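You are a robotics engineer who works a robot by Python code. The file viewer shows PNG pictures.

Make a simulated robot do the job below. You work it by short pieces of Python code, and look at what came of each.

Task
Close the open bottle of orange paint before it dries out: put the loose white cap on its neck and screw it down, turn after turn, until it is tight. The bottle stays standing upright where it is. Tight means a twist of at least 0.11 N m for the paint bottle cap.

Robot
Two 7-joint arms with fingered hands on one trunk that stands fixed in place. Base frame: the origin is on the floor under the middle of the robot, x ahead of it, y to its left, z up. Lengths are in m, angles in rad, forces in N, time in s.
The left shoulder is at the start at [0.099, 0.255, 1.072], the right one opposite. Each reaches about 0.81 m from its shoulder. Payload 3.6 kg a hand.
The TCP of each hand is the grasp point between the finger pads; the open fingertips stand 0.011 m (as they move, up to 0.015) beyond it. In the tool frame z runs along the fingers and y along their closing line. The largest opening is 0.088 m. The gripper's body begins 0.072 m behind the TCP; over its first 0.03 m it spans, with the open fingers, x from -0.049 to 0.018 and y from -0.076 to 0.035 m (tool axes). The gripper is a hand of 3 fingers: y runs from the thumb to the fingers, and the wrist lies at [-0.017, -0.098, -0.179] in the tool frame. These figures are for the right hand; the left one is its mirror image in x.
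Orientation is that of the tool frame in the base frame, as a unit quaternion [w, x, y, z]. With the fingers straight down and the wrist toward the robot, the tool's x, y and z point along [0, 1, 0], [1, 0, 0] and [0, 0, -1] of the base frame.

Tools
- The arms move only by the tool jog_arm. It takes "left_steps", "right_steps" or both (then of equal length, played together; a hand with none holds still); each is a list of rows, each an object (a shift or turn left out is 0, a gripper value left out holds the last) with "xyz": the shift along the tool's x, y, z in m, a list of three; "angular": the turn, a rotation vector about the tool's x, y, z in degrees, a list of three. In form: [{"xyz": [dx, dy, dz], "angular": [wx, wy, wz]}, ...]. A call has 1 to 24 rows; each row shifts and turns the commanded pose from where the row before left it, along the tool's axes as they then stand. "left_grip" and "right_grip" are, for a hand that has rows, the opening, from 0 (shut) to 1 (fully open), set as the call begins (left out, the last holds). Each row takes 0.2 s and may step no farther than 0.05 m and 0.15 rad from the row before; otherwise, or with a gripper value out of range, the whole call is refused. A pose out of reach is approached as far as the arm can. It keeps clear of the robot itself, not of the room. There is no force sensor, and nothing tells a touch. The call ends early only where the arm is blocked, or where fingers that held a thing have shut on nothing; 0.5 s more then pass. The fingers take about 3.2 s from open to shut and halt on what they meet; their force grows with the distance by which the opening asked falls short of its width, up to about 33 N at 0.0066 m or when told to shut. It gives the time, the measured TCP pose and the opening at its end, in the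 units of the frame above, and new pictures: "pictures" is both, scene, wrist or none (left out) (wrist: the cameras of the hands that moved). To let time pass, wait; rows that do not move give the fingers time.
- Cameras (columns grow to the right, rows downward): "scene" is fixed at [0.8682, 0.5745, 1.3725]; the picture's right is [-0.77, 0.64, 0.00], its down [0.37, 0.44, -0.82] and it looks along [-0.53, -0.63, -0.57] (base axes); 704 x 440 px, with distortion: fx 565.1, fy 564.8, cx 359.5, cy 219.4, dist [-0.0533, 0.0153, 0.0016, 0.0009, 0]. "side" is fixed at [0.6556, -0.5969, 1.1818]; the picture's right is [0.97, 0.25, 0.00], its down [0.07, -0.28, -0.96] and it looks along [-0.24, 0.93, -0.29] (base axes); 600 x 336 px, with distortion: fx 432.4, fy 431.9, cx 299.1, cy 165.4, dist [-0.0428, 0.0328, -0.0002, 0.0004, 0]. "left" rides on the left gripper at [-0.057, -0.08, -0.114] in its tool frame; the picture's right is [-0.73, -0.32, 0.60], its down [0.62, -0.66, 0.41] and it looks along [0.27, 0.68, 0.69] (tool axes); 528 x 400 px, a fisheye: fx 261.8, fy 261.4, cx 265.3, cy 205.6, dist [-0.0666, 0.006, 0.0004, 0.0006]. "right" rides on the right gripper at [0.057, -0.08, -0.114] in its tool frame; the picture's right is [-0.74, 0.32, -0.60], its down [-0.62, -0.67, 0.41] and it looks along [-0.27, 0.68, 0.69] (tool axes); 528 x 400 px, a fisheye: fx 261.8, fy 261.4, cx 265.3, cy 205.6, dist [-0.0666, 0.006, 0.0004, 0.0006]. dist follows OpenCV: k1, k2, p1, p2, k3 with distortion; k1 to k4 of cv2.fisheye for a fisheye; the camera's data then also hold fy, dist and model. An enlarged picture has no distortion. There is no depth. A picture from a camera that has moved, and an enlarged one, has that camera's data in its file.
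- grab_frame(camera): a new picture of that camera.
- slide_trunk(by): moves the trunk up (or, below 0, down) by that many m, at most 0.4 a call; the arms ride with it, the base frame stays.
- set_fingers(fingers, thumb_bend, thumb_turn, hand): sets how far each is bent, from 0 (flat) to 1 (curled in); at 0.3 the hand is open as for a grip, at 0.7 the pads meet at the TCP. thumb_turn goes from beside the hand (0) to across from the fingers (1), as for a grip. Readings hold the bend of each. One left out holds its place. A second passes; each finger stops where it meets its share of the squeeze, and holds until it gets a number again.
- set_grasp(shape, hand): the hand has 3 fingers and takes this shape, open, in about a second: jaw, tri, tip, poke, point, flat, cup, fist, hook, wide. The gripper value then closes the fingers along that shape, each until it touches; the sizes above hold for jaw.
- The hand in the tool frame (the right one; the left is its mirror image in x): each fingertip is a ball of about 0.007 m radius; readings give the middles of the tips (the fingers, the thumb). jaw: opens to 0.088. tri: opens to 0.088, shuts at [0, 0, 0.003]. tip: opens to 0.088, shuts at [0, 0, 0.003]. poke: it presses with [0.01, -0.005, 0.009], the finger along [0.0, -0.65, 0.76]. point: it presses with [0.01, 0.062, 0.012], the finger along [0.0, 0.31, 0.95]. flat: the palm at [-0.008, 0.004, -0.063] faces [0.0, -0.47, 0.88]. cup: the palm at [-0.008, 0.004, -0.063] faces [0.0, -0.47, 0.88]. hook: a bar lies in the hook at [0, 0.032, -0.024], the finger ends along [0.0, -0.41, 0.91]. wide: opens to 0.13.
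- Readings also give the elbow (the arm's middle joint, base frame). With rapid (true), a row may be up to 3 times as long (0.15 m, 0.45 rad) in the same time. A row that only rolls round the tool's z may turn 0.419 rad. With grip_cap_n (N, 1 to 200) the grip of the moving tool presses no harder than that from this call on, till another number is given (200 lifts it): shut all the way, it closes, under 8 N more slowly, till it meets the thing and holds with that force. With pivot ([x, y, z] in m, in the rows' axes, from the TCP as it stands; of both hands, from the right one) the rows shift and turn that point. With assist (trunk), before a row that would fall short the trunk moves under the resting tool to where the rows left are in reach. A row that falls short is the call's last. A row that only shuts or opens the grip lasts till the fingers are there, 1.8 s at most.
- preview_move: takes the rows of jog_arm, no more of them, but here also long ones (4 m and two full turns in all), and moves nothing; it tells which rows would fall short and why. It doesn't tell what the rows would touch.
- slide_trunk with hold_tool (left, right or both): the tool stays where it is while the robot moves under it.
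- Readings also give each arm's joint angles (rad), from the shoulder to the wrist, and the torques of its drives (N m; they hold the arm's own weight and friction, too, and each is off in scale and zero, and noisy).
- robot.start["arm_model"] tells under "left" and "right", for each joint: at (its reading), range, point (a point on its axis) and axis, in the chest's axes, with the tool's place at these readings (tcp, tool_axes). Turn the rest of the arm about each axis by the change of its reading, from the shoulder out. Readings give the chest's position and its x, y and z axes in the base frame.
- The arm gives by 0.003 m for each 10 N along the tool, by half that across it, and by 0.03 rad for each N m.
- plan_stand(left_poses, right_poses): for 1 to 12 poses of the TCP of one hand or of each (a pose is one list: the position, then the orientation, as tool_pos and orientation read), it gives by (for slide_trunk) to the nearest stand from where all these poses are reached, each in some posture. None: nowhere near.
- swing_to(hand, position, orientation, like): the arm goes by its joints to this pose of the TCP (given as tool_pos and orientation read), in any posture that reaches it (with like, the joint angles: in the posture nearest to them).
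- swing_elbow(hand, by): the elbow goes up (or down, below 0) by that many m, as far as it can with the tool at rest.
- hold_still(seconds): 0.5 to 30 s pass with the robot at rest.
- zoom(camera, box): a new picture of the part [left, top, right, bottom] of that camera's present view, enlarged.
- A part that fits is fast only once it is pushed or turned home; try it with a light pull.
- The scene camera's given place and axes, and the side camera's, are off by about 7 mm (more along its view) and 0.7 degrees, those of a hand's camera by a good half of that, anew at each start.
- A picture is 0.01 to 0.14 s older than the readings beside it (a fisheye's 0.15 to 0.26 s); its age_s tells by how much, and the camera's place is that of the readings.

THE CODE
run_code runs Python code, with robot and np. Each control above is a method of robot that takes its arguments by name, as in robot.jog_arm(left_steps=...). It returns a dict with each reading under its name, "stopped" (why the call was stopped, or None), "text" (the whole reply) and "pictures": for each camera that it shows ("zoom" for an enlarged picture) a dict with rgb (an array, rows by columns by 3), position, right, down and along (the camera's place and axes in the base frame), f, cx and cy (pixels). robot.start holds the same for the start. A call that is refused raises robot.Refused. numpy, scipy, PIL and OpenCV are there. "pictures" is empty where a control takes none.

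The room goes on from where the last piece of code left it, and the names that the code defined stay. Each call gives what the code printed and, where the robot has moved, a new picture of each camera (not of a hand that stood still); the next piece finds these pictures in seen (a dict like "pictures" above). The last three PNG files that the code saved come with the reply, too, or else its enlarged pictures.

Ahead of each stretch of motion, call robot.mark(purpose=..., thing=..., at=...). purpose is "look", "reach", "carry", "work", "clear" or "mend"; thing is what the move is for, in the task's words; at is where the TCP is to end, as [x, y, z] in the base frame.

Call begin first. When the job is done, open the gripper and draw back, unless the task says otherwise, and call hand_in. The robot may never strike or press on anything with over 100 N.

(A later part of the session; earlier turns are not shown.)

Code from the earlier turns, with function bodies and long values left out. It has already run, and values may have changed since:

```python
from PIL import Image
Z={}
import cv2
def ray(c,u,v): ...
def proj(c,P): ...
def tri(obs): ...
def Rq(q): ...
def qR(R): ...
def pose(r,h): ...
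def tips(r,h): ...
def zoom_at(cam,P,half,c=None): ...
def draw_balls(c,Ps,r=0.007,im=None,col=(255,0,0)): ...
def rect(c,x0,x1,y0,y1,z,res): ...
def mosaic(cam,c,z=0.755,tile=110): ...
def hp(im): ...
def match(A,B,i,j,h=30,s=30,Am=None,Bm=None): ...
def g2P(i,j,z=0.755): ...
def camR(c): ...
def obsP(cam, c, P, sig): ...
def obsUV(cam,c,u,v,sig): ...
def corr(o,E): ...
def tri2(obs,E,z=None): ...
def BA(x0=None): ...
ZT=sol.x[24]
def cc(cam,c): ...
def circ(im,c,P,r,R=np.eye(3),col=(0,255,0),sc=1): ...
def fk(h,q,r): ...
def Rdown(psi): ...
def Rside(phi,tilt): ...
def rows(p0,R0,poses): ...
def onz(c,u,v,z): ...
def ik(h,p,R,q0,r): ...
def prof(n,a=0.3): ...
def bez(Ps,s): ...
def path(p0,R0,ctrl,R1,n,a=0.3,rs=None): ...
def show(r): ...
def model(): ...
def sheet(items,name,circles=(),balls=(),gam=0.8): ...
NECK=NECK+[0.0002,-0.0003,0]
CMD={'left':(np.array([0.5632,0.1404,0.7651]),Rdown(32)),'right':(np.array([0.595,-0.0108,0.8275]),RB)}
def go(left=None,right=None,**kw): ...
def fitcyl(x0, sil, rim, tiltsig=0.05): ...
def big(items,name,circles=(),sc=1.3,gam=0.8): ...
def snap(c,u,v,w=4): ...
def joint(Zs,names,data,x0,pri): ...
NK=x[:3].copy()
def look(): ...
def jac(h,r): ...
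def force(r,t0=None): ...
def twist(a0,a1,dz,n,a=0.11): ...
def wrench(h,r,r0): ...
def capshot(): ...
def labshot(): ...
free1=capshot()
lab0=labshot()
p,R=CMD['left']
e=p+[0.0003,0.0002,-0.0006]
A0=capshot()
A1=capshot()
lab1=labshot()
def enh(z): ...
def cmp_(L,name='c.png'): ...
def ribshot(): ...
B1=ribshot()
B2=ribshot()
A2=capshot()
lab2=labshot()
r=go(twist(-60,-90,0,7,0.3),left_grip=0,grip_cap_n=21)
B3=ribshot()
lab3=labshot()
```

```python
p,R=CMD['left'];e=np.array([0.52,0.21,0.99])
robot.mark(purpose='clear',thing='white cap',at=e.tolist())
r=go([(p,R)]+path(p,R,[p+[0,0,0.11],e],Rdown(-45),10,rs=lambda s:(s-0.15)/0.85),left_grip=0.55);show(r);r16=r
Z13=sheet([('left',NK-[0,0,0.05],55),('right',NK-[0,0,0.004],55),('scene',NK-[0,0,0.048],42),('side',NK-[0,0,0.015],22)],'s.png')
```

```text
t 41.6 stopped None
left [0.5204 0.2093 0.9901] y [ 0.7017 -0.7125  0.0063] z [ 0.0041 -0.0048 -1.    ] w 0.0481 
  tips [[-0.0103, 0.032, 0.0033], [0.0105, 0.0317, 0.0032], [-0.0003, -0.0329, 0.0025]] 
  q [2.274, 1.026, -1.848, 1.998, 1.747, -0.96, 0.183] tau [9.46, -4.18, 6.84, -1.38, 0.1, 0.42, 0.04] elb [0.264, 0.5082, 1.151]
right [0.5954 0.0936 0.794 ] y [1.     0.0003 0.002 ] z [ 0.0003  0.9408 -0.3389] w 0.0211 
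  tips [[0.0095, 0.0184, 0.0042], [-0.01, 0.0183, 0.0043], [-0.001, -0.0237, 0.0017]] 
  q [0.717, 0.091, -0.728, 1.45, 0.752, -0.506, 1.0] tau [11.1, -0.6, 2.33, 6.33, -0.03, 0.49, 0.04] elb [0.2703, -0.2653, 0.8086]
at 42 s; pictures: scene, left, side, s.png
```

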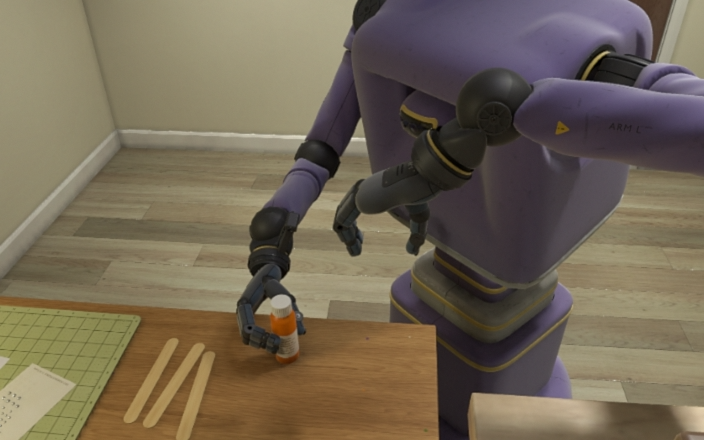

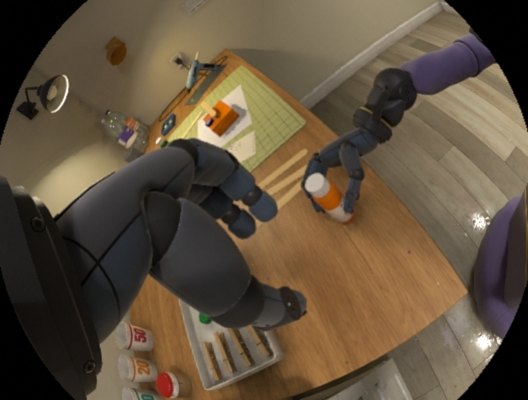

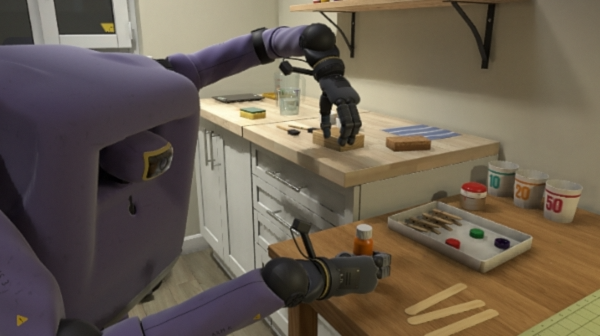

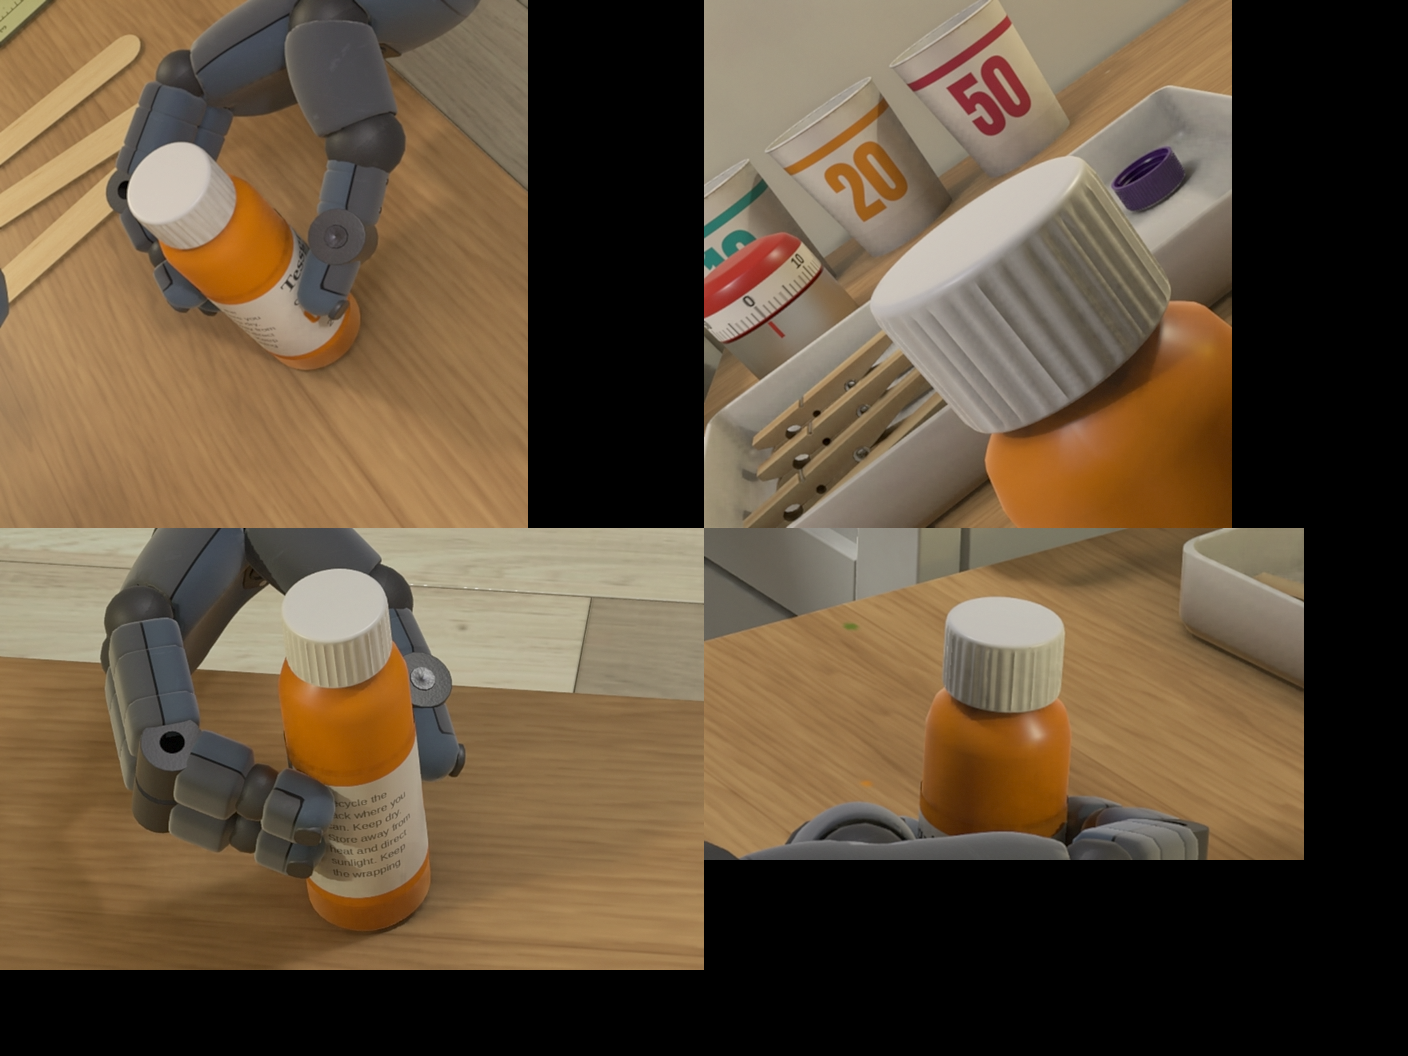

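```python
p,R=CMD['right'];e=p-0.14*R[:,2]+[0,0,0.03]
robot.mark(purpose='clear',thing='bottle of orange paint',at=e.tolist())
r=go(right=[(p,R)]+path(p,R,[p-0.09*R[:,2],e],R,9),right_grip=0.75);show(r)
Z14=sheet([('left',NK-[0,0,0.05],55),('right',NK-[0,0,0.04],70),('scene',NK-[0,0,0.048],42),('side',NK-[0,0,0.05],36)],'s.png',[([*NECK[:2],ZT],0.017)])
a=robot.zoom(camera='scene',box=[245,285,365,385])['pictures']['zoom'];b=robot.zoom(camera='side',box=[315,215,405,295])['pictures']['zoom']
W=Image.new('RGB',(1408,780))
for i,z in enumerate([Z['scene'],a,Z['side'],b]): W.paste(Image.fromarray(z['rgb']),((i%2)*704,(i//2)*442))
W.save('ba.png')
```

```text
t 44.8 stopped None
left [0.5204 0.2089 0.9902] y [ 0.703  -0.7112  0.0063] z [ 0.0041 -0.0048 -1.    ] w 0.0481 
  tips [[-0.0103, 0.032, 0.0033], [0.0105, 0.0317, 0.0032], [-0.0003, -0.0329, 0.0025]] 
  q [2.269, 1.026, -1.85, 1.998, 1.745, -0.956, 0.183] tau [9.44, -3.86, 6.68, -1.41, 0.08, 0.5, 0.02] elb [0.267, 0.5066, 1.1536]
right [ 0.5952 -0.0383  0.8722] y [1. 0. 0.] z [ 0.      0.9415 -0.337 ] w 0.065 
  tips [[0.0098, 0.0402, 0.0025], [-0.0094, 0.04, 0.0032], [0.0, -0.0407, 0.0017]] 
  q [0.744, 0.443, -0.604, 1.77, 1.023, -0.674, 1.033] tau [12.55, 2.95, 3.6, 5.03, 0.03, 0.7, -0.03] elb [0.2664, -0.3754, 0.839]
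at 45 s; pictures: scene, right, side, s.png, ba.png
```

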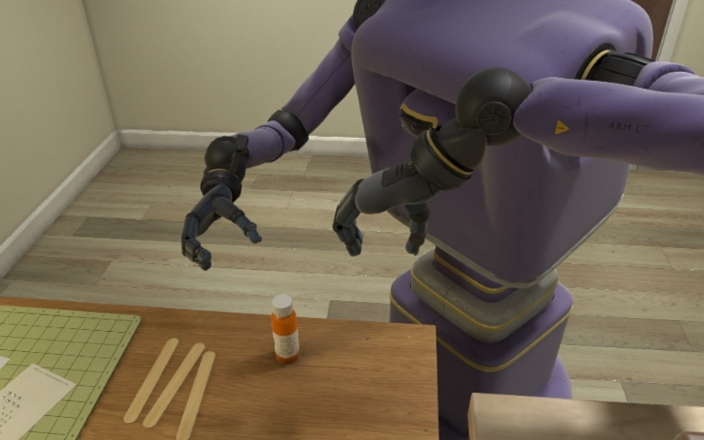

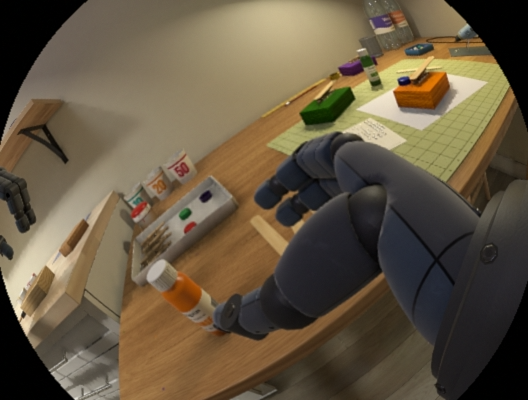

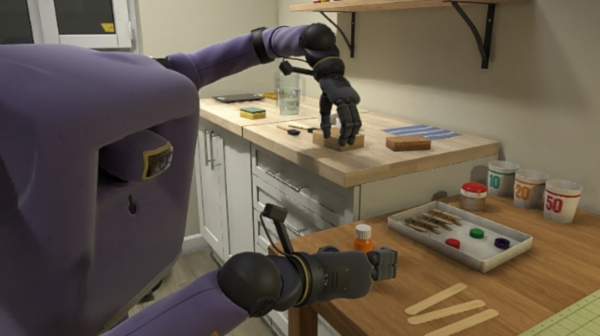

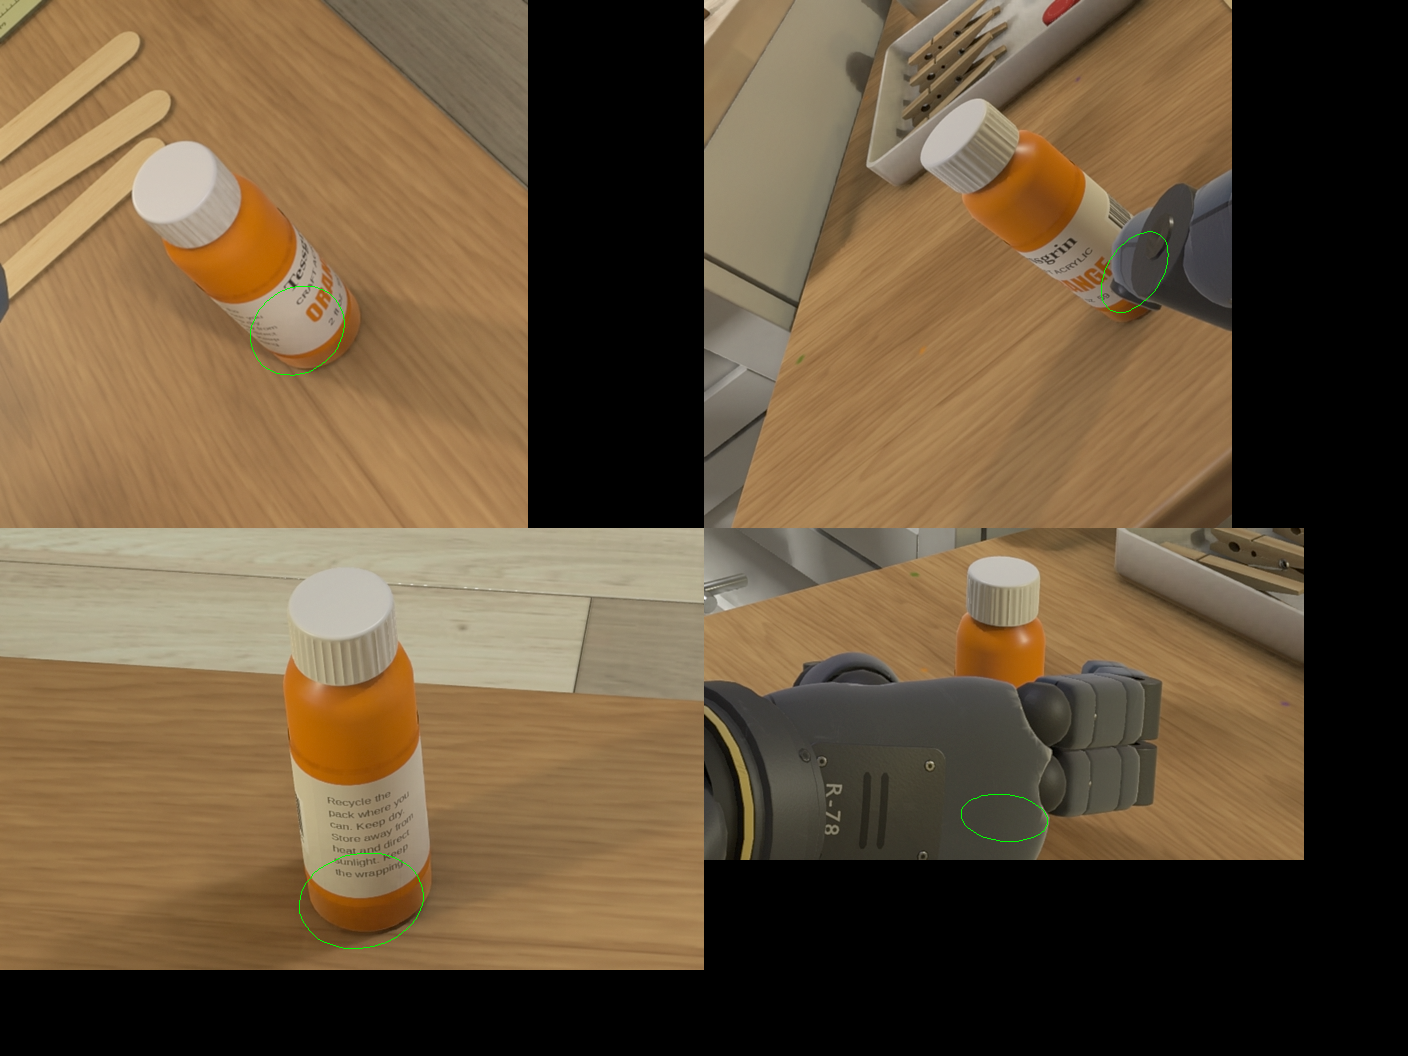

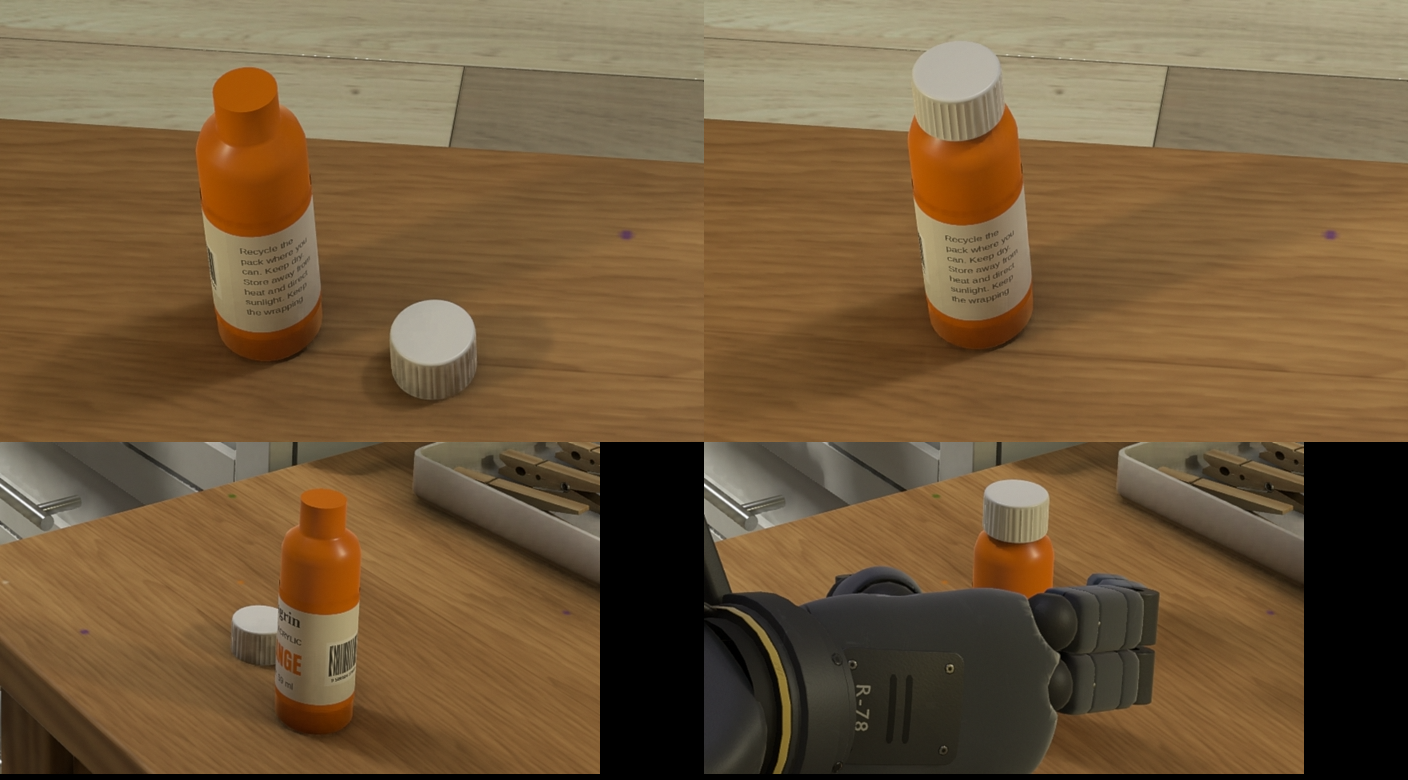

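Request:
hand_in()

```text
Handed in.
```

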